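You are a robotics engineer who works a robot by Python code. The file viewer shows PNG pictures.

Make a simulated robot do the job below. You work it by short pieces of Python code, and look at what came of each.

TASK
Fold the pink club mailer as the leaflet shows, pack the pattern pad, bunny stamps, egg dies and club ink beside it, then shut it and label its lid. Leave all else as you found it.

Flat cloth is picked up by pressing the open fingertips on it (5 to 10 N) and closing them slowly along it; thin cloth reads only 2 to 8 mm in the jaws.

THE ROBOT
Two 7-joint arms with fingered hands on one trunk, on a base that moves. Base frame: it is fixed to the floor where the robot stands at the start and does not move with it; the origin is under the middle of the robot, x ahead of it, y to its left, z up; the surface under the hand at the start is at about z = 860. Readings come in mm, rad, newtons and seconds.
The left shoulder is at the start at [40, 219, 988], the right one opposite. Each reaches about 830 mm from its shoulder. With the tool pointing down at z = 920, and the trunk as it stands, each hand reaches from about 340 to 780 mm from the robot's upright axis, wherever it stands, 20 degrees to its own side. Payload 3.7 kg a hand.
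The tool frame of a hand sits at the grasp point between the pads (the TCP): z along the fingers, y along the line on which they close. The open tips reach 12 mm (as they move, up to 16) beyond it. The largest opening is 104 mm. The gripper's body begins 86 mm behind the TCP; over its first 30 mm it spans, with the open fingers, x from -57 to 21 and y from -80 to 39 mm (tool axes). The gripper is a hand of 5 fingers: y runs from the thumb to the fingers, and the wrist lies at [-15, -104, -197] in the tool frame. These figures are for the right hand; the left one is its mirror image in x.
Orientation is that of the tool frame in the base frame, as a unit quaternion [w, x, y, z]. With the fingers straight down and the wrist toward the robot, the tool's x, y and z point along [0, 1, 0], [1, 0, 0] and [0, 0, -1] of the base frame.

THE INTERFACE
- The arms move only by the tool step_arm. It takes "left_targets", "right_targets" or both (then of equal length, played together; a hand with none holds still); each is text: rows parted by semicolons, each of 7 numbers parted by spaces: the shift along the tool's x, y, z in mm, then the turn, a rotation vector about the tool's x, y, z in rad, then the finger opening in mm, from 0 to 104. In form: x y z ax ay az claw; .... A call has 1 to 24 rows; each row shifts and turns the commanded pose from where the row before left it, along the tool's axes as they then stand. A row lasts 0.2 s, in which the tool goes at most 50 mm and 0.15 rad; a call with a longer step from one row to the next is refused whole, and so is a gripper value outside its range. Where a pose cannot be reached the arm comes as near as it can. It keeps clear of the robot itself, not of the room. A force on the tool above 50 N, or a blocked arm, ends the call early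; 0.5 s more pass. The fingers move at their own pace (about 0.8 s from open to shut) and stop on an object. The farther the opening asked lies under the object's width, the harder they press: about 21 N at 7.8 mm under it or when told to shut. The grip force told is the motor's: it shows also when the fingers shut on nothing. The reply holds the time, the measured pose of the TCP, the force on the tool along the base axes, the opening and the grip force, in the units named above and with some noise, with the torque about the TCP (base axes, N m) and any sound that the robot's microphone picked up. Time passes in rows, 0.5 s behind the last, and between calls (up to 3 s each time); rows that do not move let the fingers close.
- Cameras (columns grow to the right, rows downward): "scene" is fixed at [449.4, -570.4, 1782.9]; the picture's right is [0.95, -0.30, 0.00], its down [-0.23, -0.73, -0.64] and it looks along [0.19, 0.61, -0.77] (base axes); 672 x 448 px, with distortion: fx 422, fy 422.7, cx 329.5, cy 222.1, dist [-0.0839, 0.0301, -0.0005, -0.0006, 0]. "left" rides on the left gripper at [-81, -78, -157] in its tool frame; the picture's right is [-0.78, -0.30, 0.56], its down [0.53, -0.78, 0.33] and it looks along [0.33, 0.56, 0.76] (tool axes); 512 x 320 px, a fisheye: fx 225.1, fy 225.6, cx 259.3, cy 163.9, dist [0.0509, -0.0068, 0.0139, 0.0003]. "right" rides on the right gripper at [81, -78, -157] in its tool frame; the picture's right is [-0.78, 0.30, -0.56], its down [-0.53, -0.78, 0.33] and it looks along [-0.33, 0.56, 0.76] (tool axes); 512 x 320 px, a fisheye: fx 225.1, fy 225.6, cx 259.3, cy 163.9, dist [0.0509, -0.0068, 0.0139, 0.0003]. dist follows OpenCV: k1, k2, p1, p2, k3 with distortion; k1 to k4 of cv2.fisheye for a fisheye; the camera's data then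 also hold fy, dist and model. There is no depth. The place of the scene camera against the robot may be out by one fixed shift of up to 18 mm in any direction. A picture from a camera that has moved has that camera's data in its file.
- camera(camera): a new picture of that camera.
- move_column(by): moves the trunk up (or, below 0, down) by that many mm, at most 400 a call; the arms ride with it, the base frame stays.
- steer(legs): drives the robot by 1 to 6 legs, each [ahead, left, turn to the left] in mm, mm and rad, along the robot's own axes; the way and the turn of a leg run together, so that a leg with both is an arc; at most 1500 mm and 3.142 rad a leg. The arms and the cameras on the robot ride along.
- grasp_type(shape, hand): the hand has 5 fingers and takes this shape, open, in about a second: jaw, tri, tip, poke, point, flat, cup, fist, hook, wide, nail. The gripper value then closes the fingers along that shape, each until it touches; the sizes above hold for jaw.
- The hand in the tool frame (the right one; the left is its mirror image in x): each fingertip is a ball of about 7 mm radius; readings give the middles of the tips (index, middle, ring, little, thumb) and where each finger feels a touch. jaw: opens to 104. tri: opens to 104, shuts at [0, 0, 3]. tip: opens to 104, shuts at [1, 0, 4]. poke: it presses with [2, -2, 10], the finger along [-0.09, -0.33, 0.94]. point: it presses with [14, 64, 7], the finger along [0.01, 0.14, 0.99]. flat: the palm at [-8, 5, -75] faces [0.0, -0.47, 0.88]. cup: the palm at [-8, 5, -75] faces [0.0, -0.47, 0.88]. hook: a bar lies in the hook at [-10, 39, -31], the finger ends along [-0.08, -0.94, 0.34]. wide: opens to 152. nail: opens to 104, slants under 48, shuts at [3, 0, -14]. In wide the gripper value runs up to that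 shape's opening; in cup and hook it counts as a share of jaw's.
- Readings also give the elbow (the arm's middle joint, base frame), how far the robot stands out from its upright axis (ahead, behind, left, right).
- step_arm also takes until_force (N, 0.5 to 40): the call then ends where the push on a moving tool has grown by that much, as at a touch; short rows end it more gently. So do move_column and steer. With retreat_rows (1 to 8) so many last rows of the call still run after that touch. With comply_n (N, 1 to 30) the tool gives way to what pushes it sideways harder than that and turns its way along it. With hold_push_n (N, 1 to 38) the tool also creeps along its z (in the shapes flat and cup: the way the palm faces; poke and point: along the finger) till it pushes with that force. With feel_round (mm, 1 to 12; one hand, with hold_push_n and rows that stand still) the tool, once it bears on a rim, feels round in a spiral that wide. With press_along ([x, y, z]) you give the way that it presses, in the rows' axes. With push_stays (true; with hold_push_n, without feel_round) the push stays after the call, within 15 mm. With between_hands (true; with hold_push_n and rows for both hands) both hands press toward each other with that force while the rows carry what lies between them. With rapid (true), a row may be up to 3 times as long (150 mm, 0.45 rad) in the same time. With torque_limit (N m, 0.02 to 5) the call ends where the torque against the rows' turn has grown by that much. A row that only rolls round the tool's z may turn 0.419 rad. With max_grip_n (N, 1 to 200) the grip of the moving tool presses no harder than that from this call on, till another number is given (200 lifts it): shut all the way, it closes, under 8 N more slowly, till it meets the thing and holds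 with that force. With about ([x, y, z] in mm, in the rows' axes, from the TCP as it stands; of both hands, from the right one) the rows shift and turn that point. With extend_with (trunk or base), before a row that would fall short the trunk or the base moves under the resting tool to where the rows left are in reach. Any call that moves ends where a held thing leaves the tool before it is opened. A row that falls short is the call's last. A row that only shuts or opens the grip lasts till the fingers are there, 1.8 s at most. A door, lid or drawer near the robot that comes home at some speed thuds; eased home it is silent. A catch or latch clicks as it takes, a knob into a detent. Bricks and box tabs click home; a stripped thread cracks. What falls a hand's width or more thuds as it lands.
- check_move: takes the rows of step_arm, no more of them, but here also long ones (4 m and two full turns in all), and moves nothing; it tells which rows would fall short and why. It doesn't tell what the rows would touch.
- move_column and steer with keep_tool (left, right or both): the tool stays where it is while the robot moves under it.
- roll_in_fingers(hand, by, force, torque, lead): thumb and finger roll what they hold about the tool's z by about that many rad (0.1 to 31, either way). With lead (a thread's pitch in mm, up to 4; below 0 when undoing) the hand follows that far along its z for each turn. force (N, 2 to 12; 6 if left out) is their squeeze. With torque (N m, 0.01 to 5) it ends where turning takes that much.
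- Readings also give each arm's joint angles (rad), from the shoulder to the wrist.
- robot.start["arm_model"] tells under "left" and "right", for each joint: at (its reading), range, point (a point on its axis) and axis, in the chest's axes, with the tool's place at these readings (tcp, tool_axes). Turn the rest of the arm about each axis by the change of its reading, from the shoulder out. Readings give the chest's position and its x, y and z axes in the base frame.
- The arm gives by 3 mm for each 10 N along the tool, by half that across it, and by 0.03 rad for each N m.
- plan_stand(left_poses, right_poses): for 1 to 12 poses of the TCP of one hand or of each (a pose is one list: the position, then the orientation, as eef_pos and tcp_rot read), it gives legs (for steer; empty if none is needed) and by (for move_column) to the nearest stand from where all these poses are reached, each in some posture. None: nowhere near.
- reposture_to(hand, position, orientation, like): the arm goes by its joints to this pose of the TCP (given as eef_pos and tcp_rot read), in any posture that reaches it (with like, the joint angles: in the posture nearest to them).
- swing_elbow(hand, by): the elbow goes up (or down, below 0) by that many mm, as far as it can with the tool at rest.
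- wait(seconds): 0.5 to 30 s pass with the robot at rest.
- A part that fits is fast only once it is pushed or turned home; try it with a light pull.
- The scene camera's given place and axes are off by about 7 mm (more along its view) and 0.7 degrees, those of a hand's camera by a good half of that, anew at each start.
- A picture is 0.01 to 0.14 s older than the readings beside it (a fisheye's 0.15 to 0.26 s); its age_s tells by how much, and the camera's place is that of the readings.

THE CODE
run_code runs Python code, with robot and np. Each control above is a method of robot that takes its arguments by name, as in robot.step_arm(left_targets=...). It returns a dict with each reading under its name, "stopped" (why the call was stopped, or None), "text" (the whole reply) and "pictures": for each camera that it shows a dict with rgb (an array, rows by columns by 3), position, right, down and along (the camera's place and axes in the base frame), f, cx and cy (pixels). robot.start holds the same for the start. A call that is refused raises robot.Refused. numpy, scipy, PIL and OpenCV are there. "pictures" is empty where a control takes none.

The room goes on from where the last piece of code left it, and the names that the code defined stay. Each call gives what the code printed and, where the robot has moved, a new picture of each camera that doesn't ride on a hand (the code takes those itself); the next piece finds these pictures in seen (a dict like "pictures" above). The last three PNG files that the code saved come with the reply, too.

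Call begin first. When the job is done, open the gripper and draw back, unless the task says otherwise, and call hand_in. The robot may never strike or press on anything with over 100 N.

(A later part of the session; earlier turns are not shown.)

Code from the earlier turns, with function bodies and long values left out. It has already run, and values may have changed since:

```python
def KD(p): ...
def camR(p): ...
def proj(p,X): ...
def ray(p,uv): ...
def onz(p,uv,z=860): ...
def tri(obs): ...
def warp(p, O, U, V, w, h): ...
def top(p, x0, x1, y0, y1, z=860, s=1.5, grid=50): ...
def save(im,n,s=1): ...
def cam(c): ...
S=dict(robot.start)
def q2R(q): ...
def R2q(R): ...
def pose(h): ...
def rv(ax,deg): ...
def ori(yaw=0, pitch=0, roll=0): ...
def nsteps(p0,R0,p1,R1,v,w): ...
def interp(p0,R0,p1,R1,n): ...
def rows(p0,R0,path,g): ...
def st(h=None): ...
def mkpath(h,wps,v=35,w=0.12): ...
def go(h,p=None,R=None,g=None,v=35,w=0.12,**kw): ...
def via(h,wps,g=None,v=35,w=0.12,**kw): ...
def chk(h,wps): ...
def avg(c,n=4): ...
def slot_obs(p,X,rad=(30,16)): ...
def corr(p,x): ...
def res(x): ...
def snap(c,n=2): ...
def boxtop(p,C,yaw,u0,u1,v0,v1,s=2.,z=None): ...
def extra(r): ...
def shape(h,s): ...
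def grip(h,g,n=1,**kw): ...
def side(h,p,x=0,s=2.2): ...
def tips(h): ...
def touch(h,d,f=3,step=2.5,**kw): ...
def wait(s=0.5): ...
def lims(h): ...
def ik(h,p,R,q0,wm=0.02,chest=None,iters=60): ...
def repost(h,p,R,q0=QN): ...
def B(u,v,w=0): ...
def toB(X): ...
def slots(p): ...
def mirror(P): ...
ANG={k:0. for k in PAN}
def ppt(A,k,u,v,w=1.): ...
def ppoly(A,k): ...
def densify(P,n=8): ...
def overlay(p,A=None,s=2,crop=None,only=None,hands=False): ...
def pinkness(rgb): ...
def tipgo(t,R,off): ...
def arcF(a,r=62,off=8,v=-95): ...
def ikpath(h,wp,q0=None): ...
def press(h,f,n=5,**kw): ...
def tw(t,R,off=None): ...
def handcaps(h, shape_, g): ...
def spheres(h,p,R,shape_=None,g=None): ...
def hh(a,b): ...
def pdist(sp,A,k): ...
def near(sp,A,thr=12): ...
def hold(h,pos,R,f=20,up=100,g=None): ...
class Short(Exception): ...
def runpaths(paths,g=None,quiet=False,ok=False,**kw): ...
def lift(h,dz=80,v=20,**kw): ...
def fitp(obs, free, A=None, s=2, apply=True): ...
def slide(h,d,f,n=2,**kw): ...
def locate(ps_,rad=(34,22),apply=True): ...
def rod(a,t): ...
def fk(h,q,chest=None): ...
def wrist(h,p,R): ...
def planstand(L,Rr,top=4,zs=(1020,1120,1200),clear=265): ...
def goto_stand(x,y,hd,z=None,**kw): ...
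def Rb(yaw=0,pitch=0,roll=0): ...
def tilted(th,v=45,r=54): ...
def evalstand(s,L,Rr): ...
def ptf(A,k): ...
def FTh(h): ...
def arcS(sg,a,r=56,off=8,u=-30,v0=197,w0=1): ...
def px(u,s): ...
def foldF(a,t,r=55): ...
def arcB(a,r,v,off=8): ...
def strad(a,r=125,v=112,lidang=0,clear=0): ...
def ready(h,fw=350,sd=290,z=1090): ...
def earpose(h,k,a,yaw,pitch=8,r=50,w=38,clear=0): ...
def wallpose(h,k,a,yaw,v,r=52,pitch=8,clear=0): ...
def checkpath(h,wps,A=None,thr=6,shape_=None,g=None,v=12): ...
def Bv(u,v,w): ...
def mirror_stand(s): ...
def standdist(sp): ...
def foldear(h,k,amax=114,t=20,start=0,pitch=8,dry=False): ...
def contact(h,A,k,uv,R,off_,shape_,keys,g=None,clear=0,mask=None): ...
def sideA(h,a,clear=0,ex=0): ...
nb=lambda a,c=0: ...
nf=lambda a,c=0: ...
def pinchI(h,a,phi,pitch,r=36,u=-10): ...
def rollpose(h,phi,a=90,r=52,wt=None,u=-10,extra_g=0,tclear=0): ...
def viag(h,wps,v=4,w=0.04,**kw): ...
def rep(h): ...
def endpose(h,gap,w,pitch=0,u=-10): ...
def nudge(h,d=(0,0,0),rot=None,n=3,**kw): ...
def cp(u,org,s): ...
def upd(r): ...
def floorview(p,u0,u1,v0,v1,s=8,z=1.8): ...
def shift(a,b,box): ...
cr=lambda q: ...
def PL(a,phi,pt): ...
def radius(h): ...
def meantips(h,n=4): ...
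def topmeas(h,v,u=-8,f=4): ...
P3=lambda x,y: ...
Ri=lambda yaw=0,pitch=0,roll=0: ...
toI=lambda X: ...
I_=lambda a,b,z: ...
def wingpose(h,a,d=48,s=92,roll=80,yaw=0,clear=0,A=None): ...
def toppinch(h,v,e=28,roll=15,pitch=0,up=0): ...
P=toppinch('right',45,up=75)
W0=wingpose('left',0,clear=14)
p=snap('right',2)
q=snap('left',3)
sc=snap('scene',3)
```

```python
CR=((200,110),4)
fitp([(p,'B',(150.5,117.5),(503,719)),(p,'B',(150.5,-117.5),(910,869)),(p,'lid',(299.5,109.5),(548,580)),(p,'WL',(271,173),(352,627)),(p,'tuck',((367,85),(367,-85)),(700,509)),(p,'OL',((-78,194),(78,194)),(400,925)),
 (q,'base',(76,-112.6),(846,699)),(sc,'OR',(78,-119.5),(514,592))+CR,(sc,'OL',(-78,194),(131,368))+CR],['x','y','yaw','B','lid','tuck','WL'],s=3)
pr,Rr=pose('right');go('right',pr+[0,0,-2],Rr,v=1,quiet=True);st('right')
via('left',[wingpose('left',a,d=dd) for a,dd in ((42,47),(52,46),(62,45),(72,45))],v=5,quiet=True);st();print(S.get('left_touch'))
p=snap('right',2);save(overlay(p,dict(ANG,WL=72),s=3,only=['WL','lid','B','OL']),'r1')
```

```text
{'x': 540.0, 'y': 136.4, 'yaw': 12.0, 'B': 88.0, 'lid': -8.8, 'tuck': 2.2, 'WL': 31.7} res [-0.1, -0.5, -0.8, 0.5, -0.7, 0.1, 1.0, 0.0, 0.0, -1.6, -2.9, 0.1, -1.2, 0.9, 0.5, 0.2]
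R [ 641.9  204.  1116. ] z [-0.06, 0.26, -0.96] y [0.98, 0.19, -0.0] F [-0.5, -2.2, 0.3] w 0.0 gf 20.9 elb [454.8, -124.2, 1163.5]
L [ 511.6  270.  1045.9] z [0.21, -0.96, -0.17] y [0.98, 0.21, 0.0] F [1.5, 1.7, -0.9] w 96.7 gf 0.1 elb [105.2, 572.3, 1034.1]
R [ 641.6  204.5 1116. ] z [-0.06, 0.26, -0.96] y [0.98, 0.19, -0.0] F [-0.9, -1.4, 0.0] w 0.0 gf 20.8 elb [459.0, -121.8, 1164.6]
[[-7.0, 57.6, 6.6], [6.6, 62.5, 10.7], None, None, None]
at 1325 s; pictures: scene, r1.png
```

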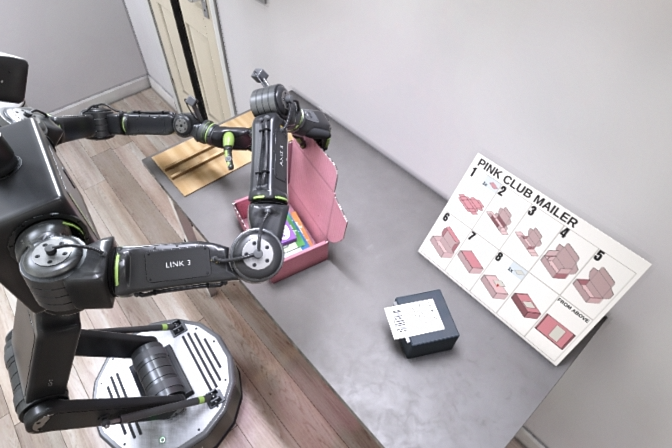

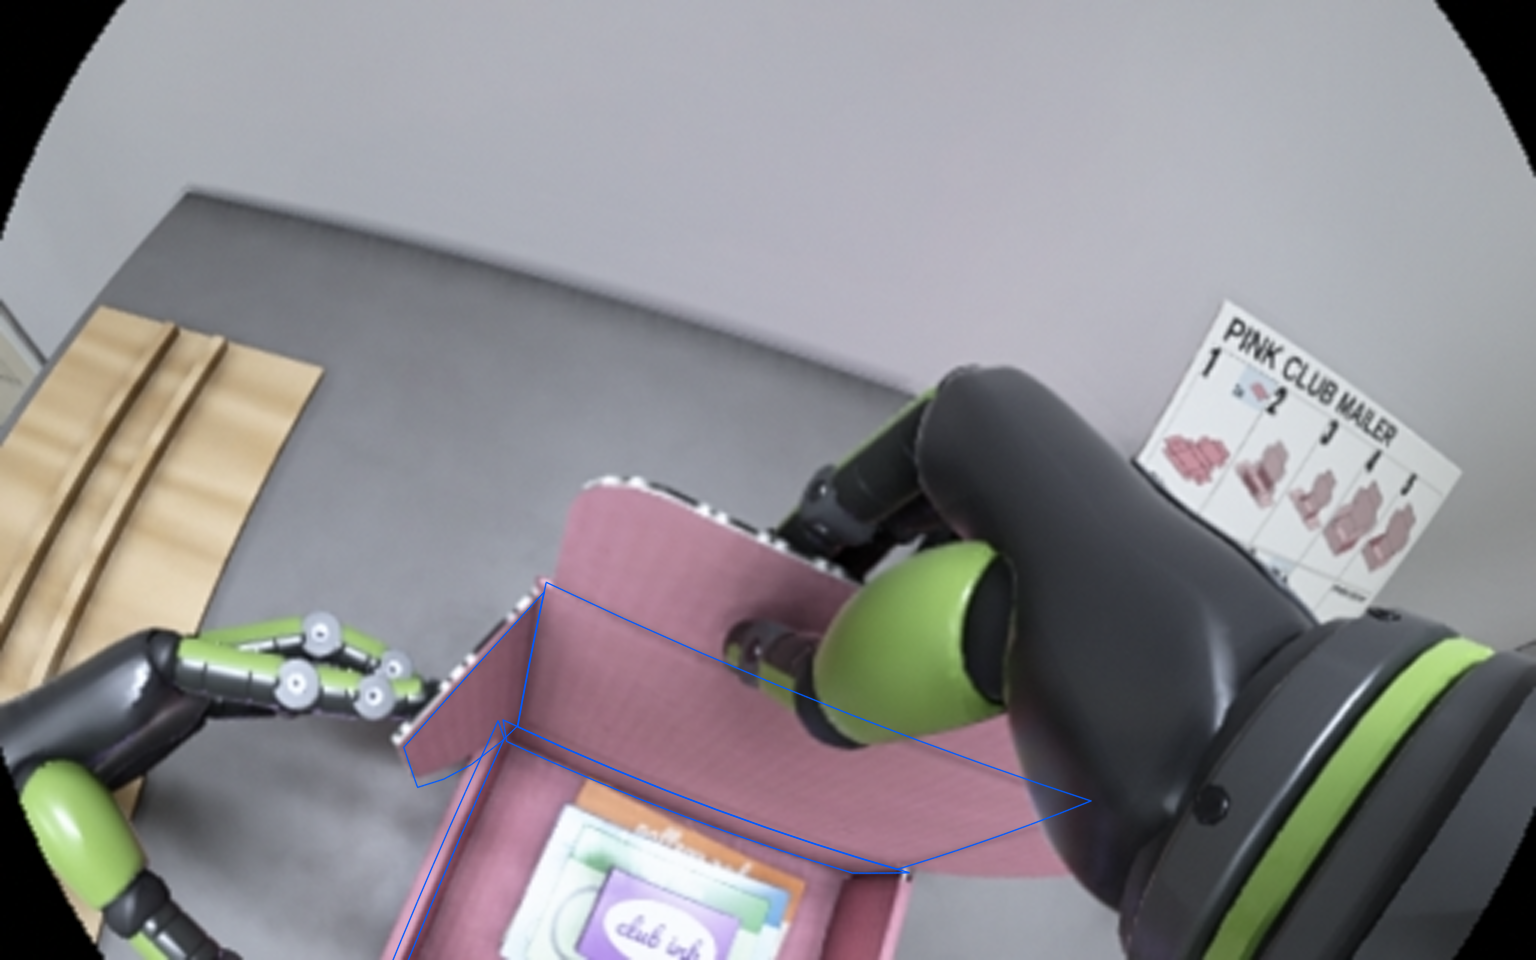

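```python
via('left',[wingpose('left',a,d=45) for a in (82,92,102,113)],v=5,quiet=True);st();print(S.get('left_touch'))
wait(20);p1=snap('right',2)
via('left',[wingpose('left',a,d=45) for a in (100,85,70)],v=5,quiet=True);wait(2);print(S.get('left_touch'))
p2=snap('right',2)
save(np.hstack([overlay(p1,dict(ANG,WL=110),s=4,crop=(80,140,280,320),only=['WL','lid','B']),overlay(p2,dict(ANG,WL=88),s=4,crop=(80,140,280,320),only=['WL','lid','B'])]),'r1')
```

```text
L [ 512.5  235.9 1046. ] z [0.2, -0.96, -0.18] y [0.98, 0.21, 0.0] F [-0.2, 2.8, 0.1] w 96.9 gf 0.1 elb [121.0, 558.5, 1022.3]
R [ 641.9  204.  1115.8] z [-0.06, 0.26, -0.96] y [0.98, 0.19, -0.01] F [-0.1, -2.5, -0.3] w 0.0 gf 21.4 elb [456.8, -124.1, 1164.8]
[None, [5.7, 61.2, 11.7], None, None, None]
None
at 1354 s; pictures: scene, r1.png
```

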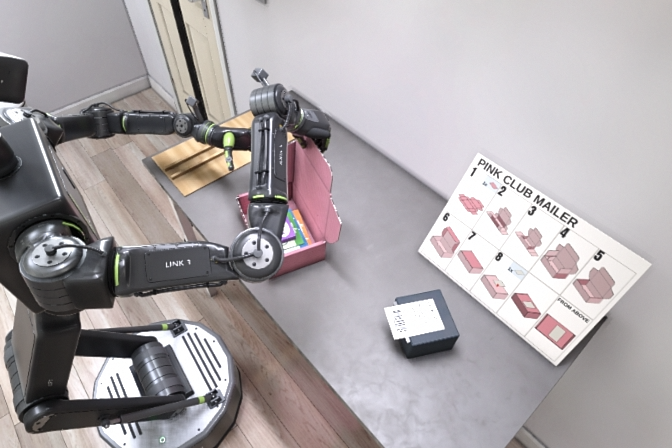

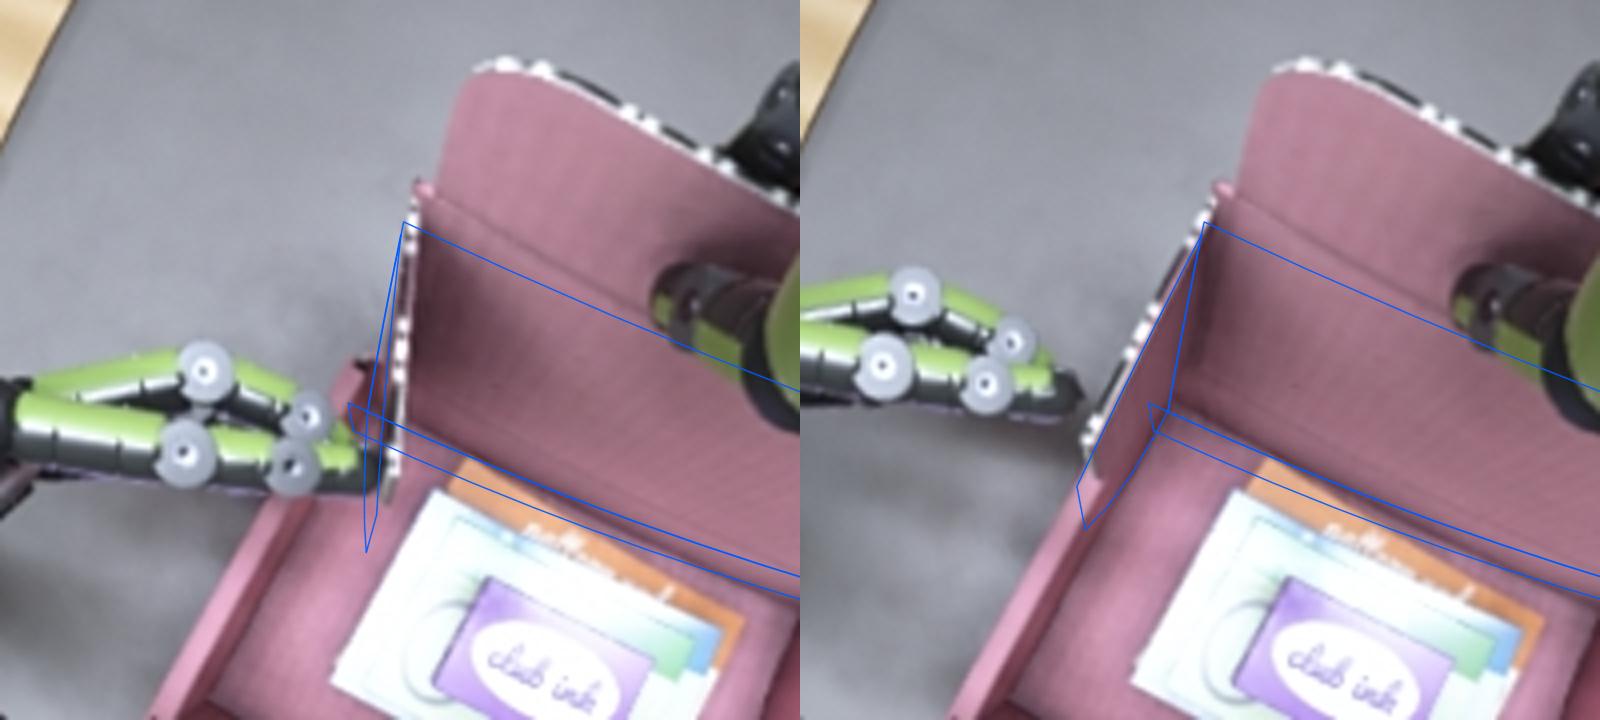

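```python
pl,Rl=pose('left');go('left',pl+Bv(10,80,10),Rl,v=20,quiet=True)
p=snap('right',3);q=snap('left',3);sc=snap('scene',3)
A=dict(ANG,WL=88)
save(overlay(p,A,s=3,only=['WL','lid','B']),'r1');save(overlay(q,A,s=3,only=['WL','lid','B']),'l1');save(overlay(sc,A,s=4,crop=(200,110,450,330),only=['lid']),'s1')
```

```text
at 1357 s; pictures: scene, r1.png, l1.png, s1.png
```

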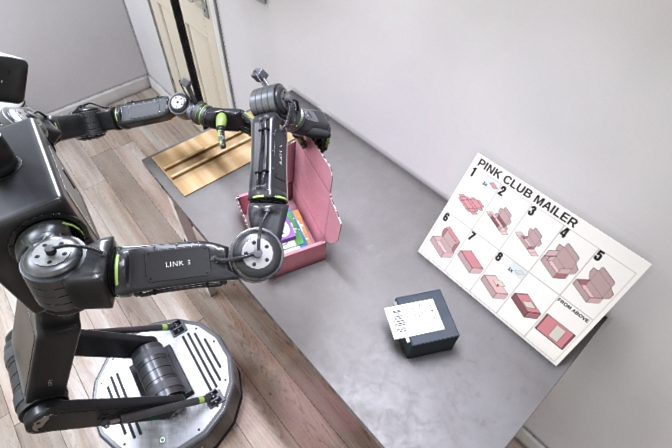

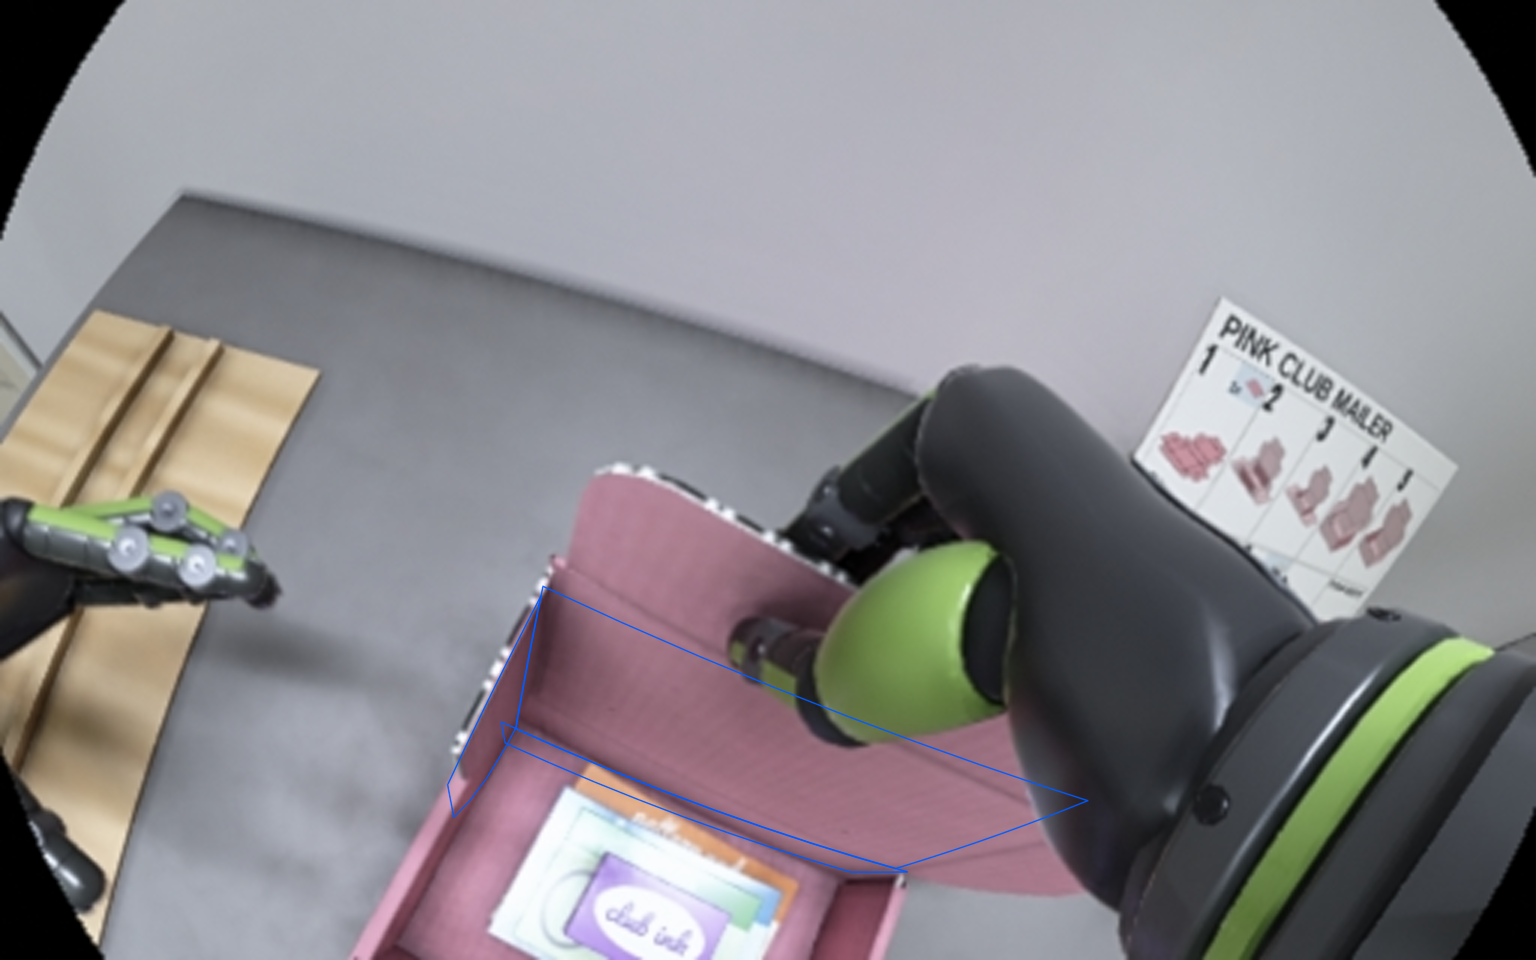

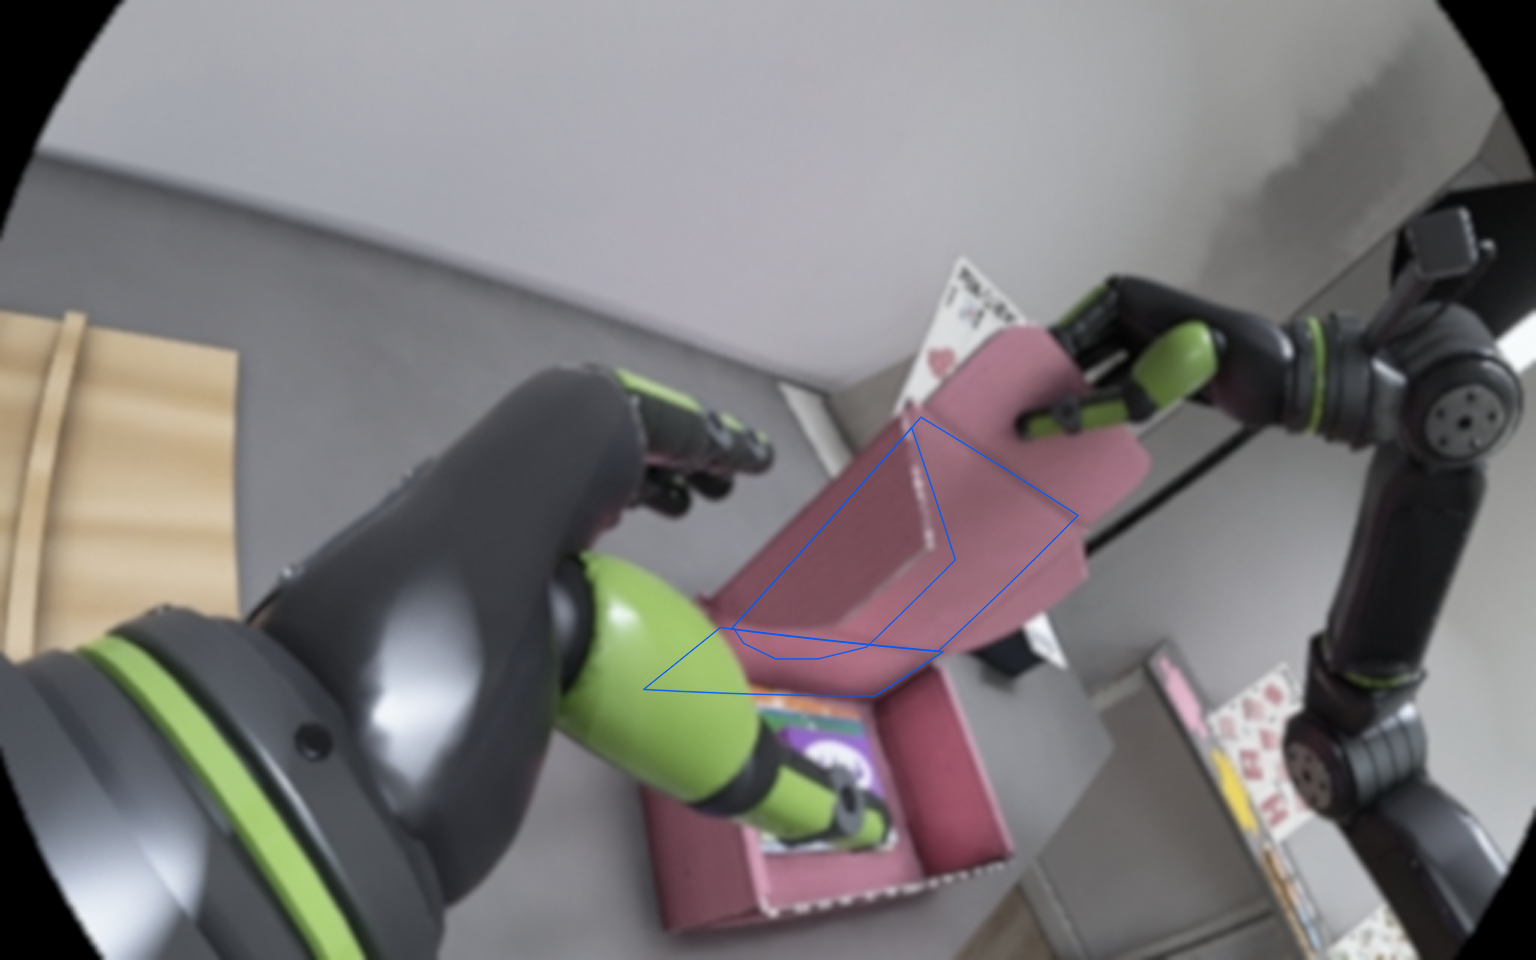

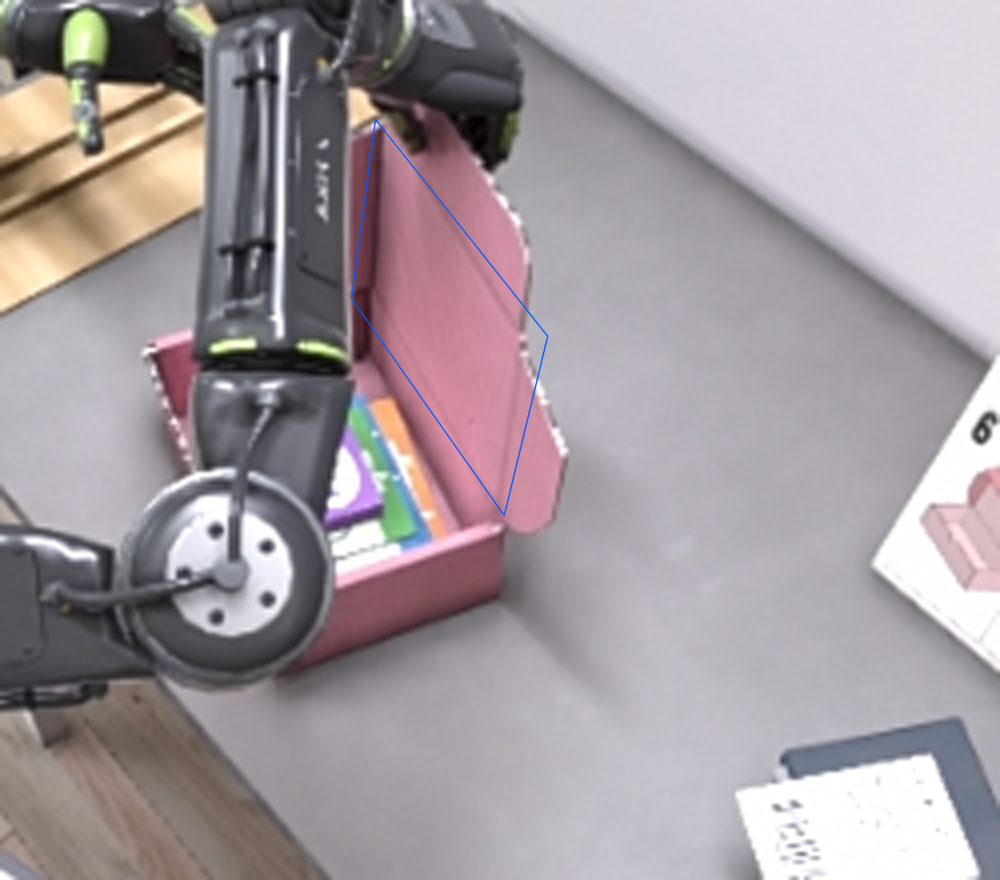

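```python
ANG['WL']=88
fitp([(p,'B',(150.5,-117.5),(903,877)),(p,'lid',(299.5,109.5),(555,558)),(p,'WL',(271,173),(456,755)),(p,'tuck',((367,85),(367,-85)),(700,499)),(p,'base',(-76,112.6),(398,942)),
 (q,'lid',(299.5,109.5),(910,405)),(q,'WL',(271,173),(930,549)),(q,'F',(-150.5,117.5),(768,914)),(q,'F',(-150.5,-117.5),(1010,864)),(q,'OL',(-78,119.5),(668,932)),(q,'B',(150.5,117.5),(703,600)),
 (sc,'OR',(78,-119.5),(500,596))+CR,(sc,'F',(-150.5,117.5),(146,353))+CR,(sc,'WR',(271,-173),(567,457))+CR],['x','y','yaw','F','B','lid','tuck','WL'],s=3)
save(overlay(p,s=3),'r1');save(overlay(q,s=3),'l1')
```

```text
{'x': 543.6, 'y': 149.0, 'yaw': 6.0, 'F': 84.9, 'B': 86.2, 'lid': -2.8, 'tuck': -0.7, 'WL': 92.9} res [-1.2, -0.0, -1.1, 1.0, -0.3, -0.4, -0.0, -1.6, -0.5, 1.5, -1.4, 2.1, -1.9, 2.3, -0.4, 2.9, -1.0, 1.0, -0.8, 1.1, -2.1, -0.7, -0.2, -1.0, -1.7, -0.8, -0.5]
at 1357 s; pictures: r1.png, l1.png
```

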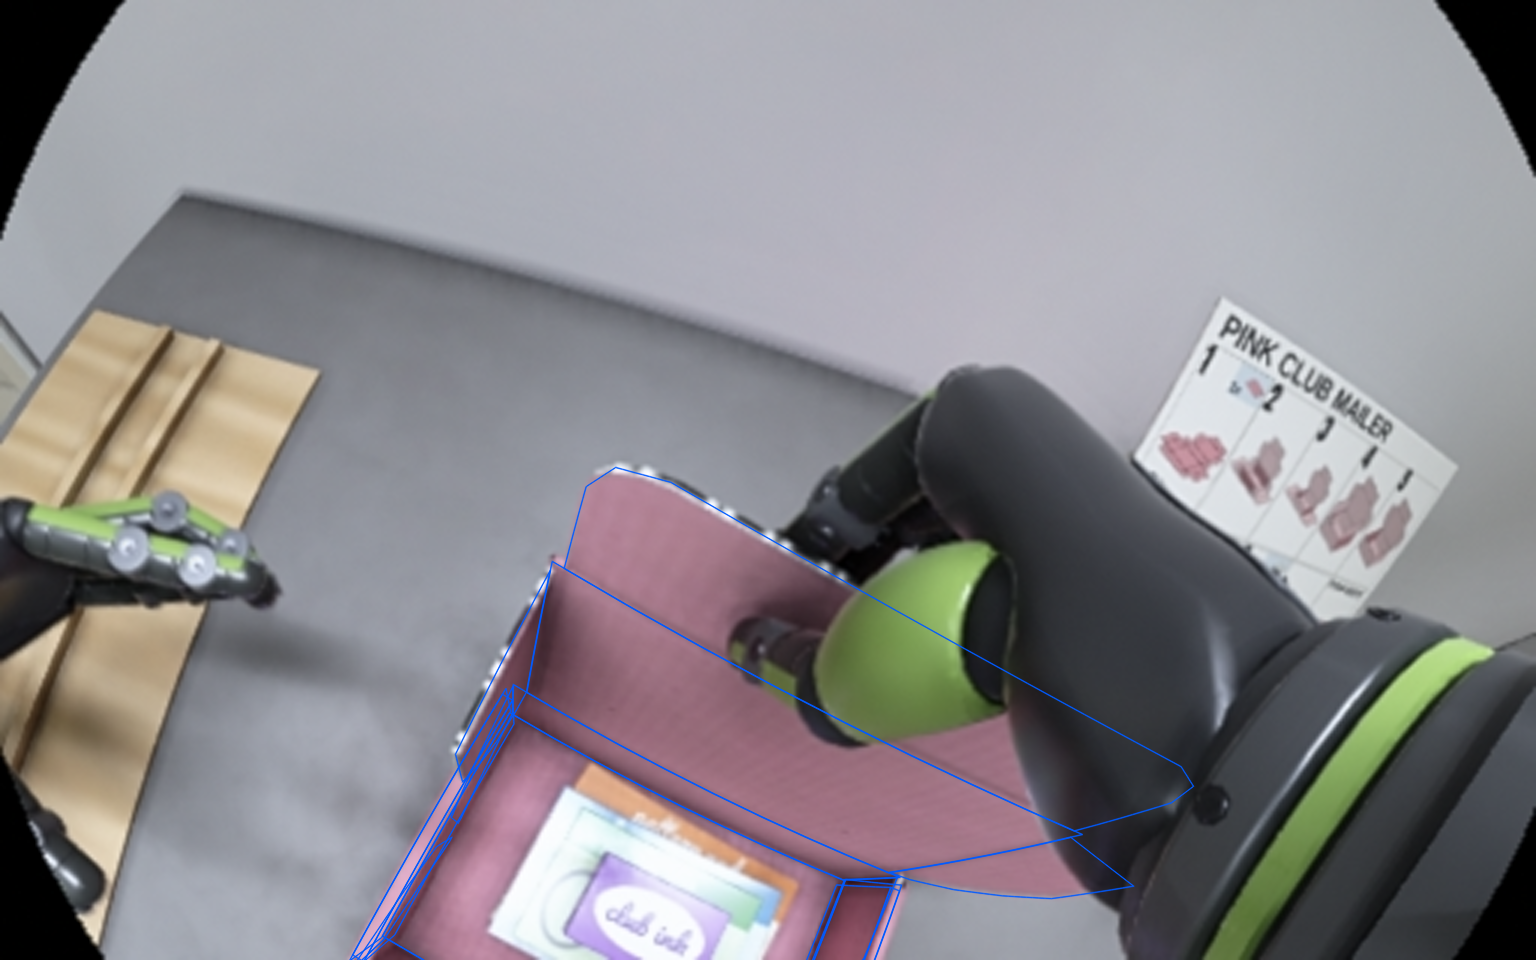

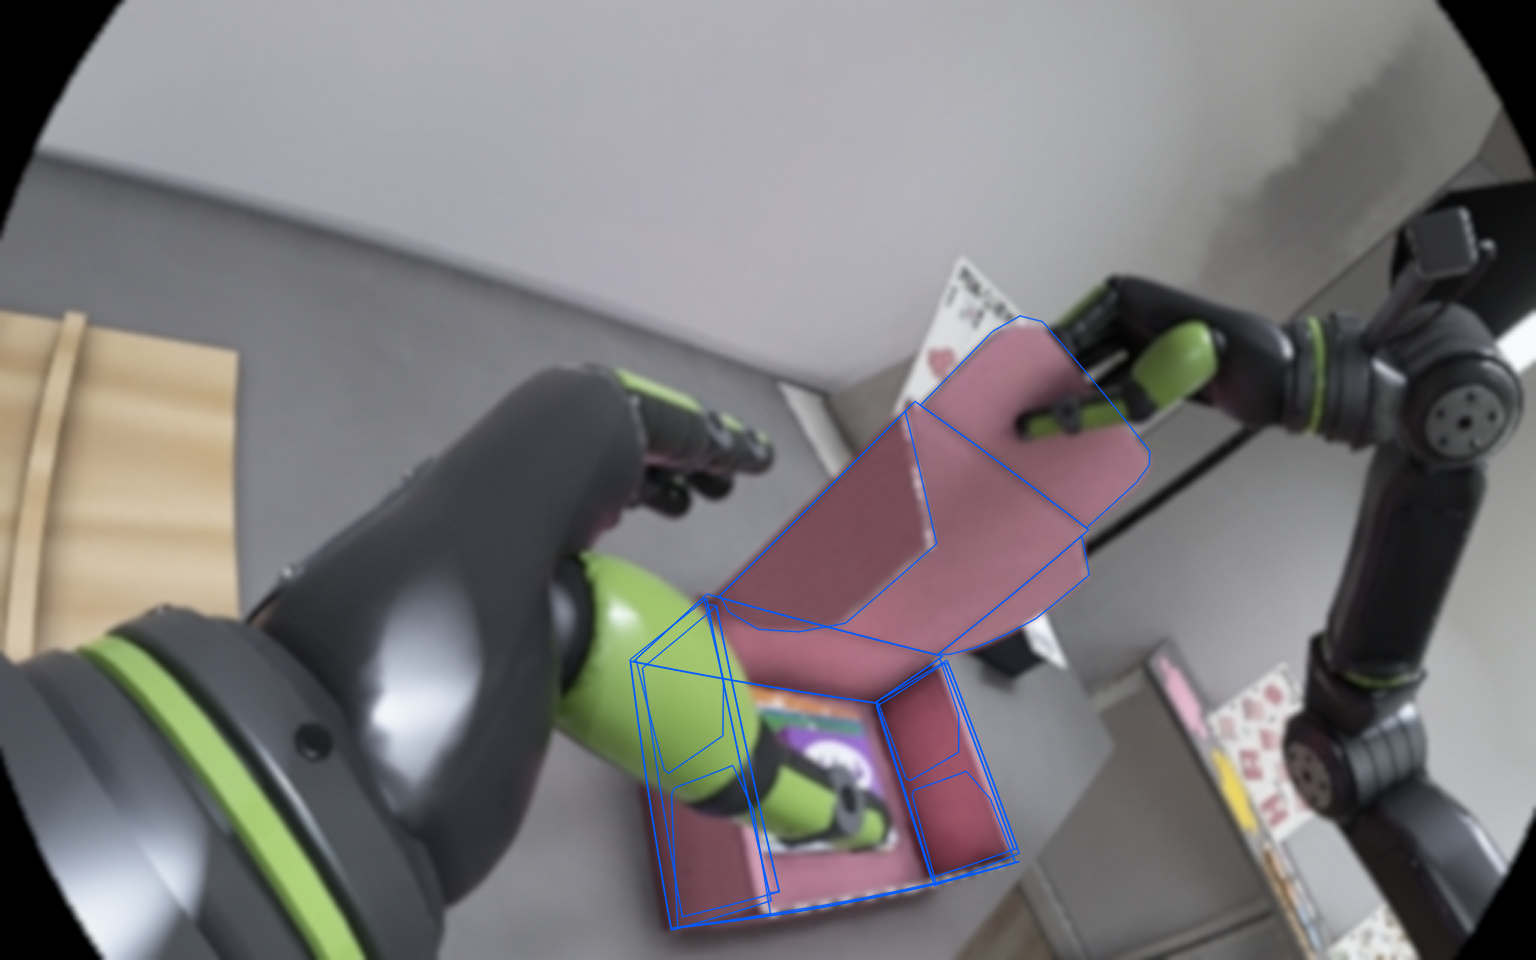

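```python
grip('right',20,2);grip('right',44,2)
pr,Rr=pose('right');go('right',pr-Rr[:,2]*80,Rr,v=12,quiet=True)
go('right',B(-40,-190,330),Rb(10,0,20),quiet=True)
pl,Rl=pose('left');via('left',[(B(-20,300,260),Rb(0,0,-50)),(B(-40,260,340),Rb(0,0,-15))],g=44,quiet=True)
sR=planstand([toppinch('left',-45),toppinch('left',-45,up=80)],[wingpose('right',0,clear=15),wingpose('right',60),wingpose('right',115)],top=6,zs=(1180,1230))
```

```text
(np.float64(0.48), np.float64(0.62), np.float64(0.48), 50, 10, 0, 1230)
(np.float64(0.46), np.float64(0.64), np.float64(0.58), 20, 10, 0, 1230)
(np.float64(0.46), np.float64(0.64), np.float64(0.57), 20, 50, 0, 1230)
(np.float64(0.46), np.float64(0.62), np.float64(0.52), 50, 50, 0, 1230)
(np.float64(0.45), np.float64(0.64), np.float64(0.63), 20, 90, 0, 1230)
(np.float64(0.45), np.float64(0.64), np.float64(0.62), 20, -30, 0, 1230)
at 1369 s; pictures: scene
```

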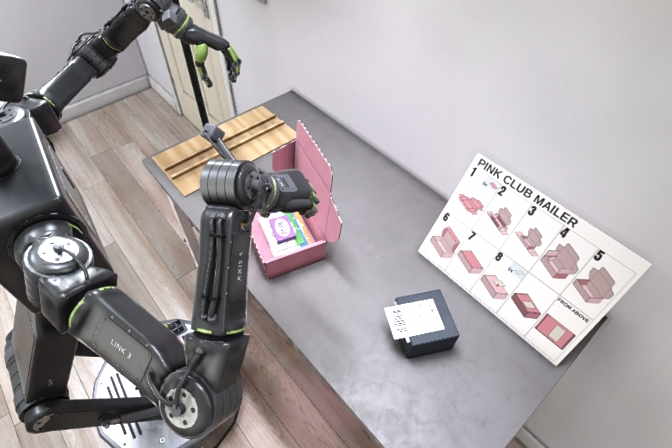

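```python
goto_stand(40,30,0,1220);st()
grip('right',104,1)
P=toppinch('left',-45,up=75);go('left',*P,quiet=True)
W0=wingpose('right',0,clear=14);Wa=(W0[0]+Bv(-10,-70,20),W0[1])
print('stand dist',standdist(spheres('right',*Wa)),standdist(spheres('right',*W0)))
via('right',[(B(-10,-290,260),Rb(0,0,55)),Wa],quiet=True);st();print(S['right_joint angles'])
q=snap('left',3);save(overlay(q,s=3),'l1')
p=snap('right',3);save(overlay(p,s=3),'r1')
```

```text
stand [41.2, 28.6, -0.003] [45.4, 25.7, 1207.5]
L [ 554.5  181.7 1201.4] z [-0.06, -0.25, -0.97] y [0.98, -0.21, -0.0] F [-0.8, -0.6, 1.5] w 44.4 gf 0.1 elb [318.3, 458.2, 1219.7]
R [ 460.4 -261.3 1192.1] z [0.01, 0.34, -0.94] y [1.0, -0.03, 0.0] F [-1.0, 0.3, 0.2] w 44.5 gf 0.1 elb [189.3, -489.9, 1182.6]
stand dist 79.02854164712558 92.499041399011
L [ 648.6  136.  1187.2] z [0.03, -0.26, -0.96] y [0.99, 0.1, 0.0] F [0.2, -0.2, 0.6] w 44.4 gf 0.0 elb [366.4, 384.8, 1231.2]
R [ 615.   -71.4 1055.6] z [-0.11, 0.98, -0.17] y [0.99, 0.11, 0.0] F [0.2, -0.2, 0.0] w 96.8 gf 0.1 elb [256.4, -354.4, 997.3]
[0.623, 0.562, -0.412, 1.504, 1.775, -0.829, 0.483]
at 1381 s; pictures: scene, l1.png, r1.png
```

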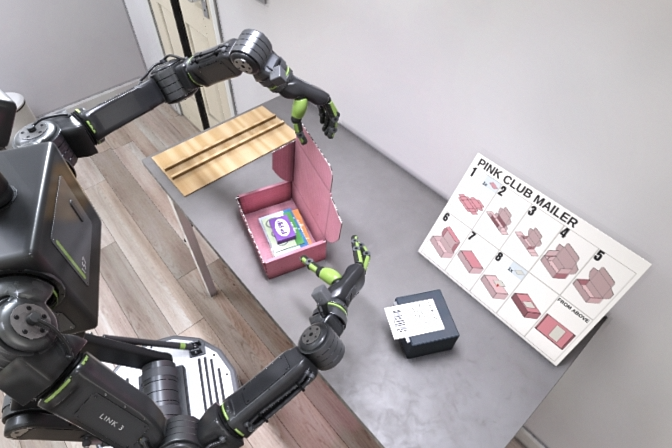

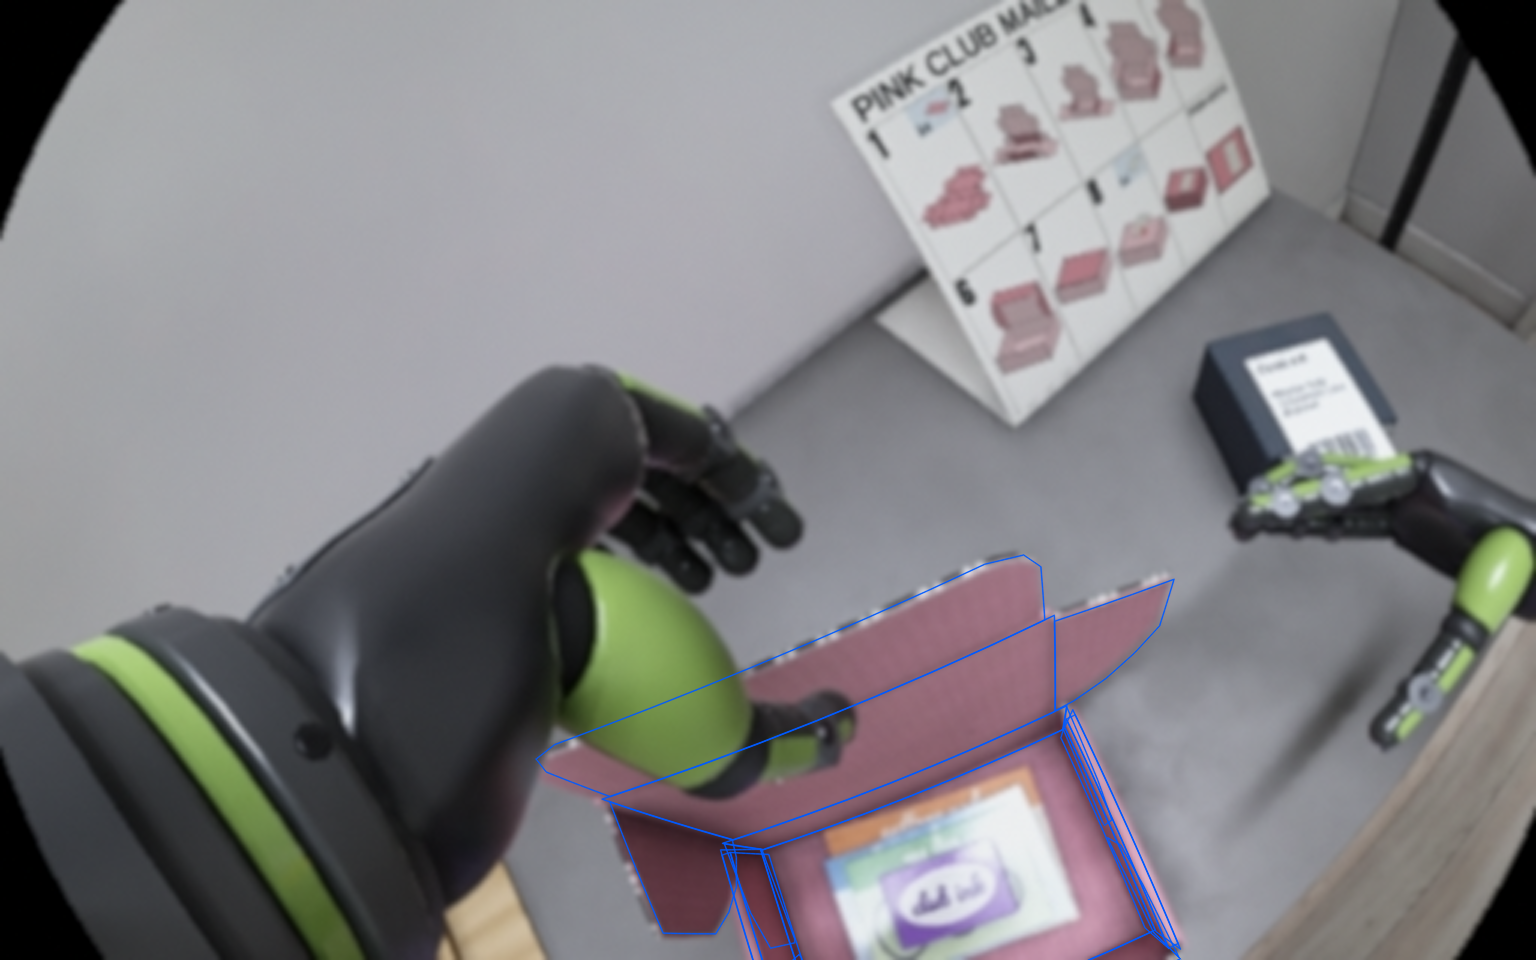

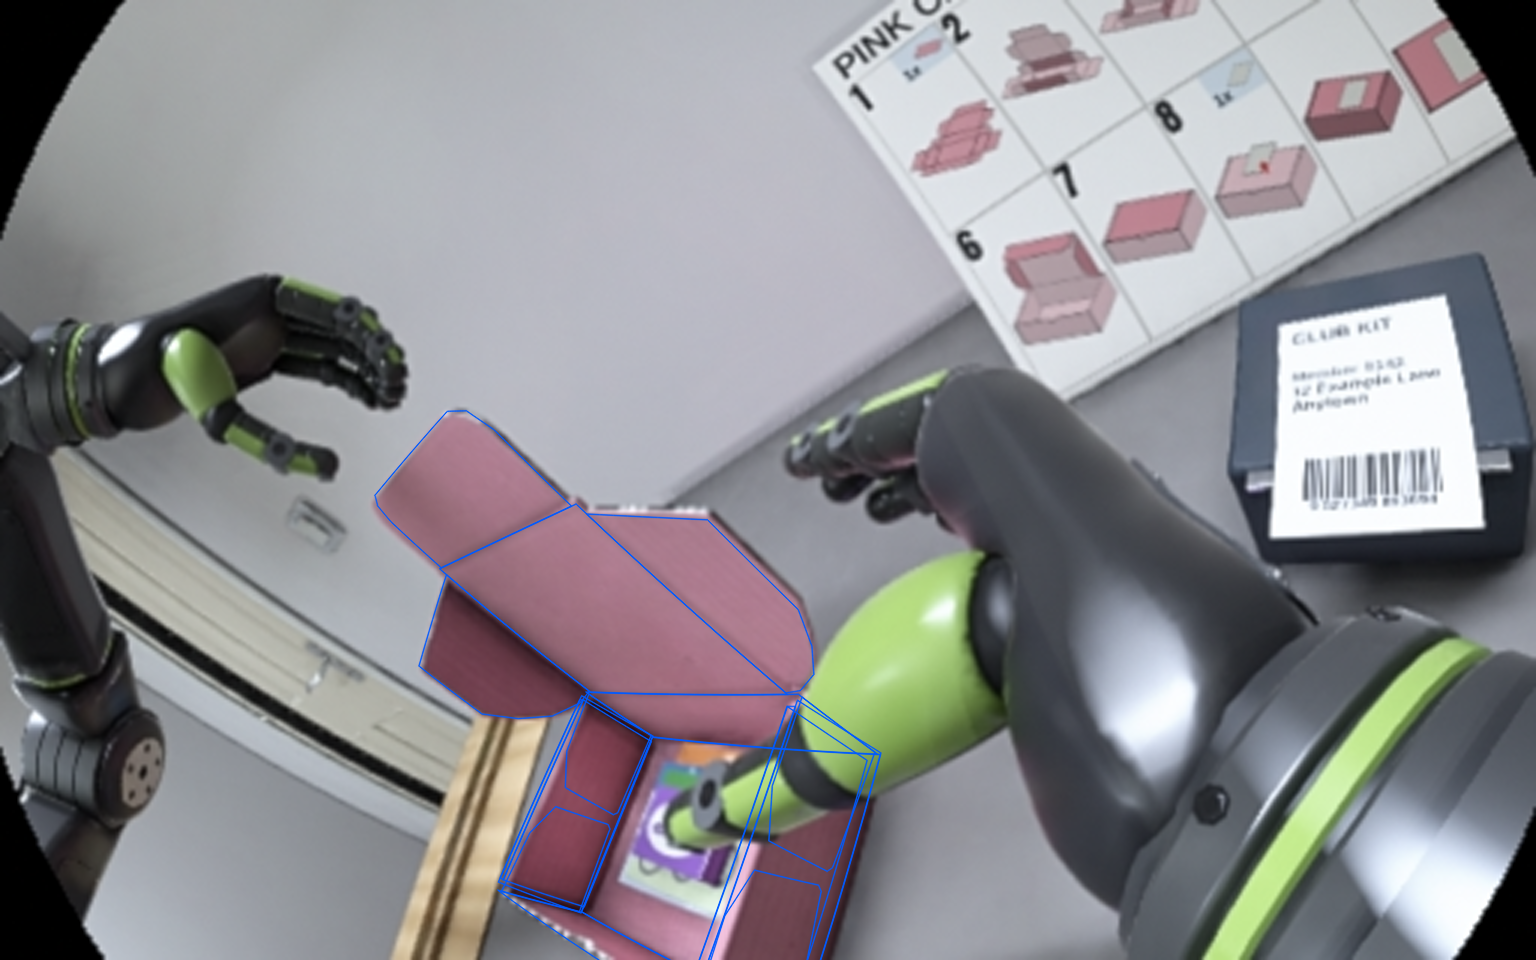

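```python
RLAB=p
go('left',*toppinch('left',-45),v=12,quiet=True)
grip('left',20,2);grip('left',0,5);rep('left')
pr,Rr=pose('left');go('left',pr+[0,0,-2.5],Rr,v=1,quiet=True);st('left')
go('right',*W0,v=15,quiet=True)
via('right',[wingpose('right',a,d=dd) for a,dd in ((0,52),(10,51),(20,50),(30,48),(40,47),(50,46),(60,45))],v=6,quiet=True);st();print(S.get('right_touch'))
q=snap('left',2);save(overlay(q,dict(ANG,WR=60),s=3,only=['WR','lid','B','OR']),'l1')
sc=snap('scene',2);save(overlay(sc,dict(ANG,WR=60),s=4,crop=(200,110,450,330),only=['lid','OR','OL']),'s1')
```

```text
L [ 649.2  118.  1115.7] z [0.02, -0.25, -0.97] y [0.99, 0.1, -0.01] F [-0.2, 1.7, -0.1] w 0.3 gf 21.2 elb [364.5, 382.7, 1196.8]
[[107.6, -50.6, 252.6], [106.9, -33.3, 247.3], [106.3, -16.3, 247.0], [95.9, -43.8, 251.1]] [[-7.9, 1.5, 3.4], [10.6, 0.4, 3.7], [26.9, -0.8, -0.2], [42.4, -0.9, -12.1], [-1.3, -0.7, 3.1]]
L [ 650.1  116.5 1115.3] z [0.02, -0.25, -0.97] y [0.99, 0.1, -0.0] F [0.2, 0.2, 2.5] w 0.3 gf 20.8 elb [367.9, 384.0, 1199.3]
L [ 650.   115.3 1114.7] z [0.02, -0.25, -0.97] y [0.99, 0.1, -0.0] F [-0.8, 0.5, 3.0] w 0.3 gf 20.9 elb [369.2, 383.5, 1196.0]
R [ 559.5    6.  1042.6] z [-0.1, 0.98, -0.17] y [1.0, 0.1, -0.0] F [2.2, 0.0, 0.0] w 96.3 gf 0.0 elb [236.6, -353.6, 979.2]
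[[7.6, 56.6, 7.7], None, None, None, None]
at 1396 s; pictures: scene, l1.png, s1.png
```

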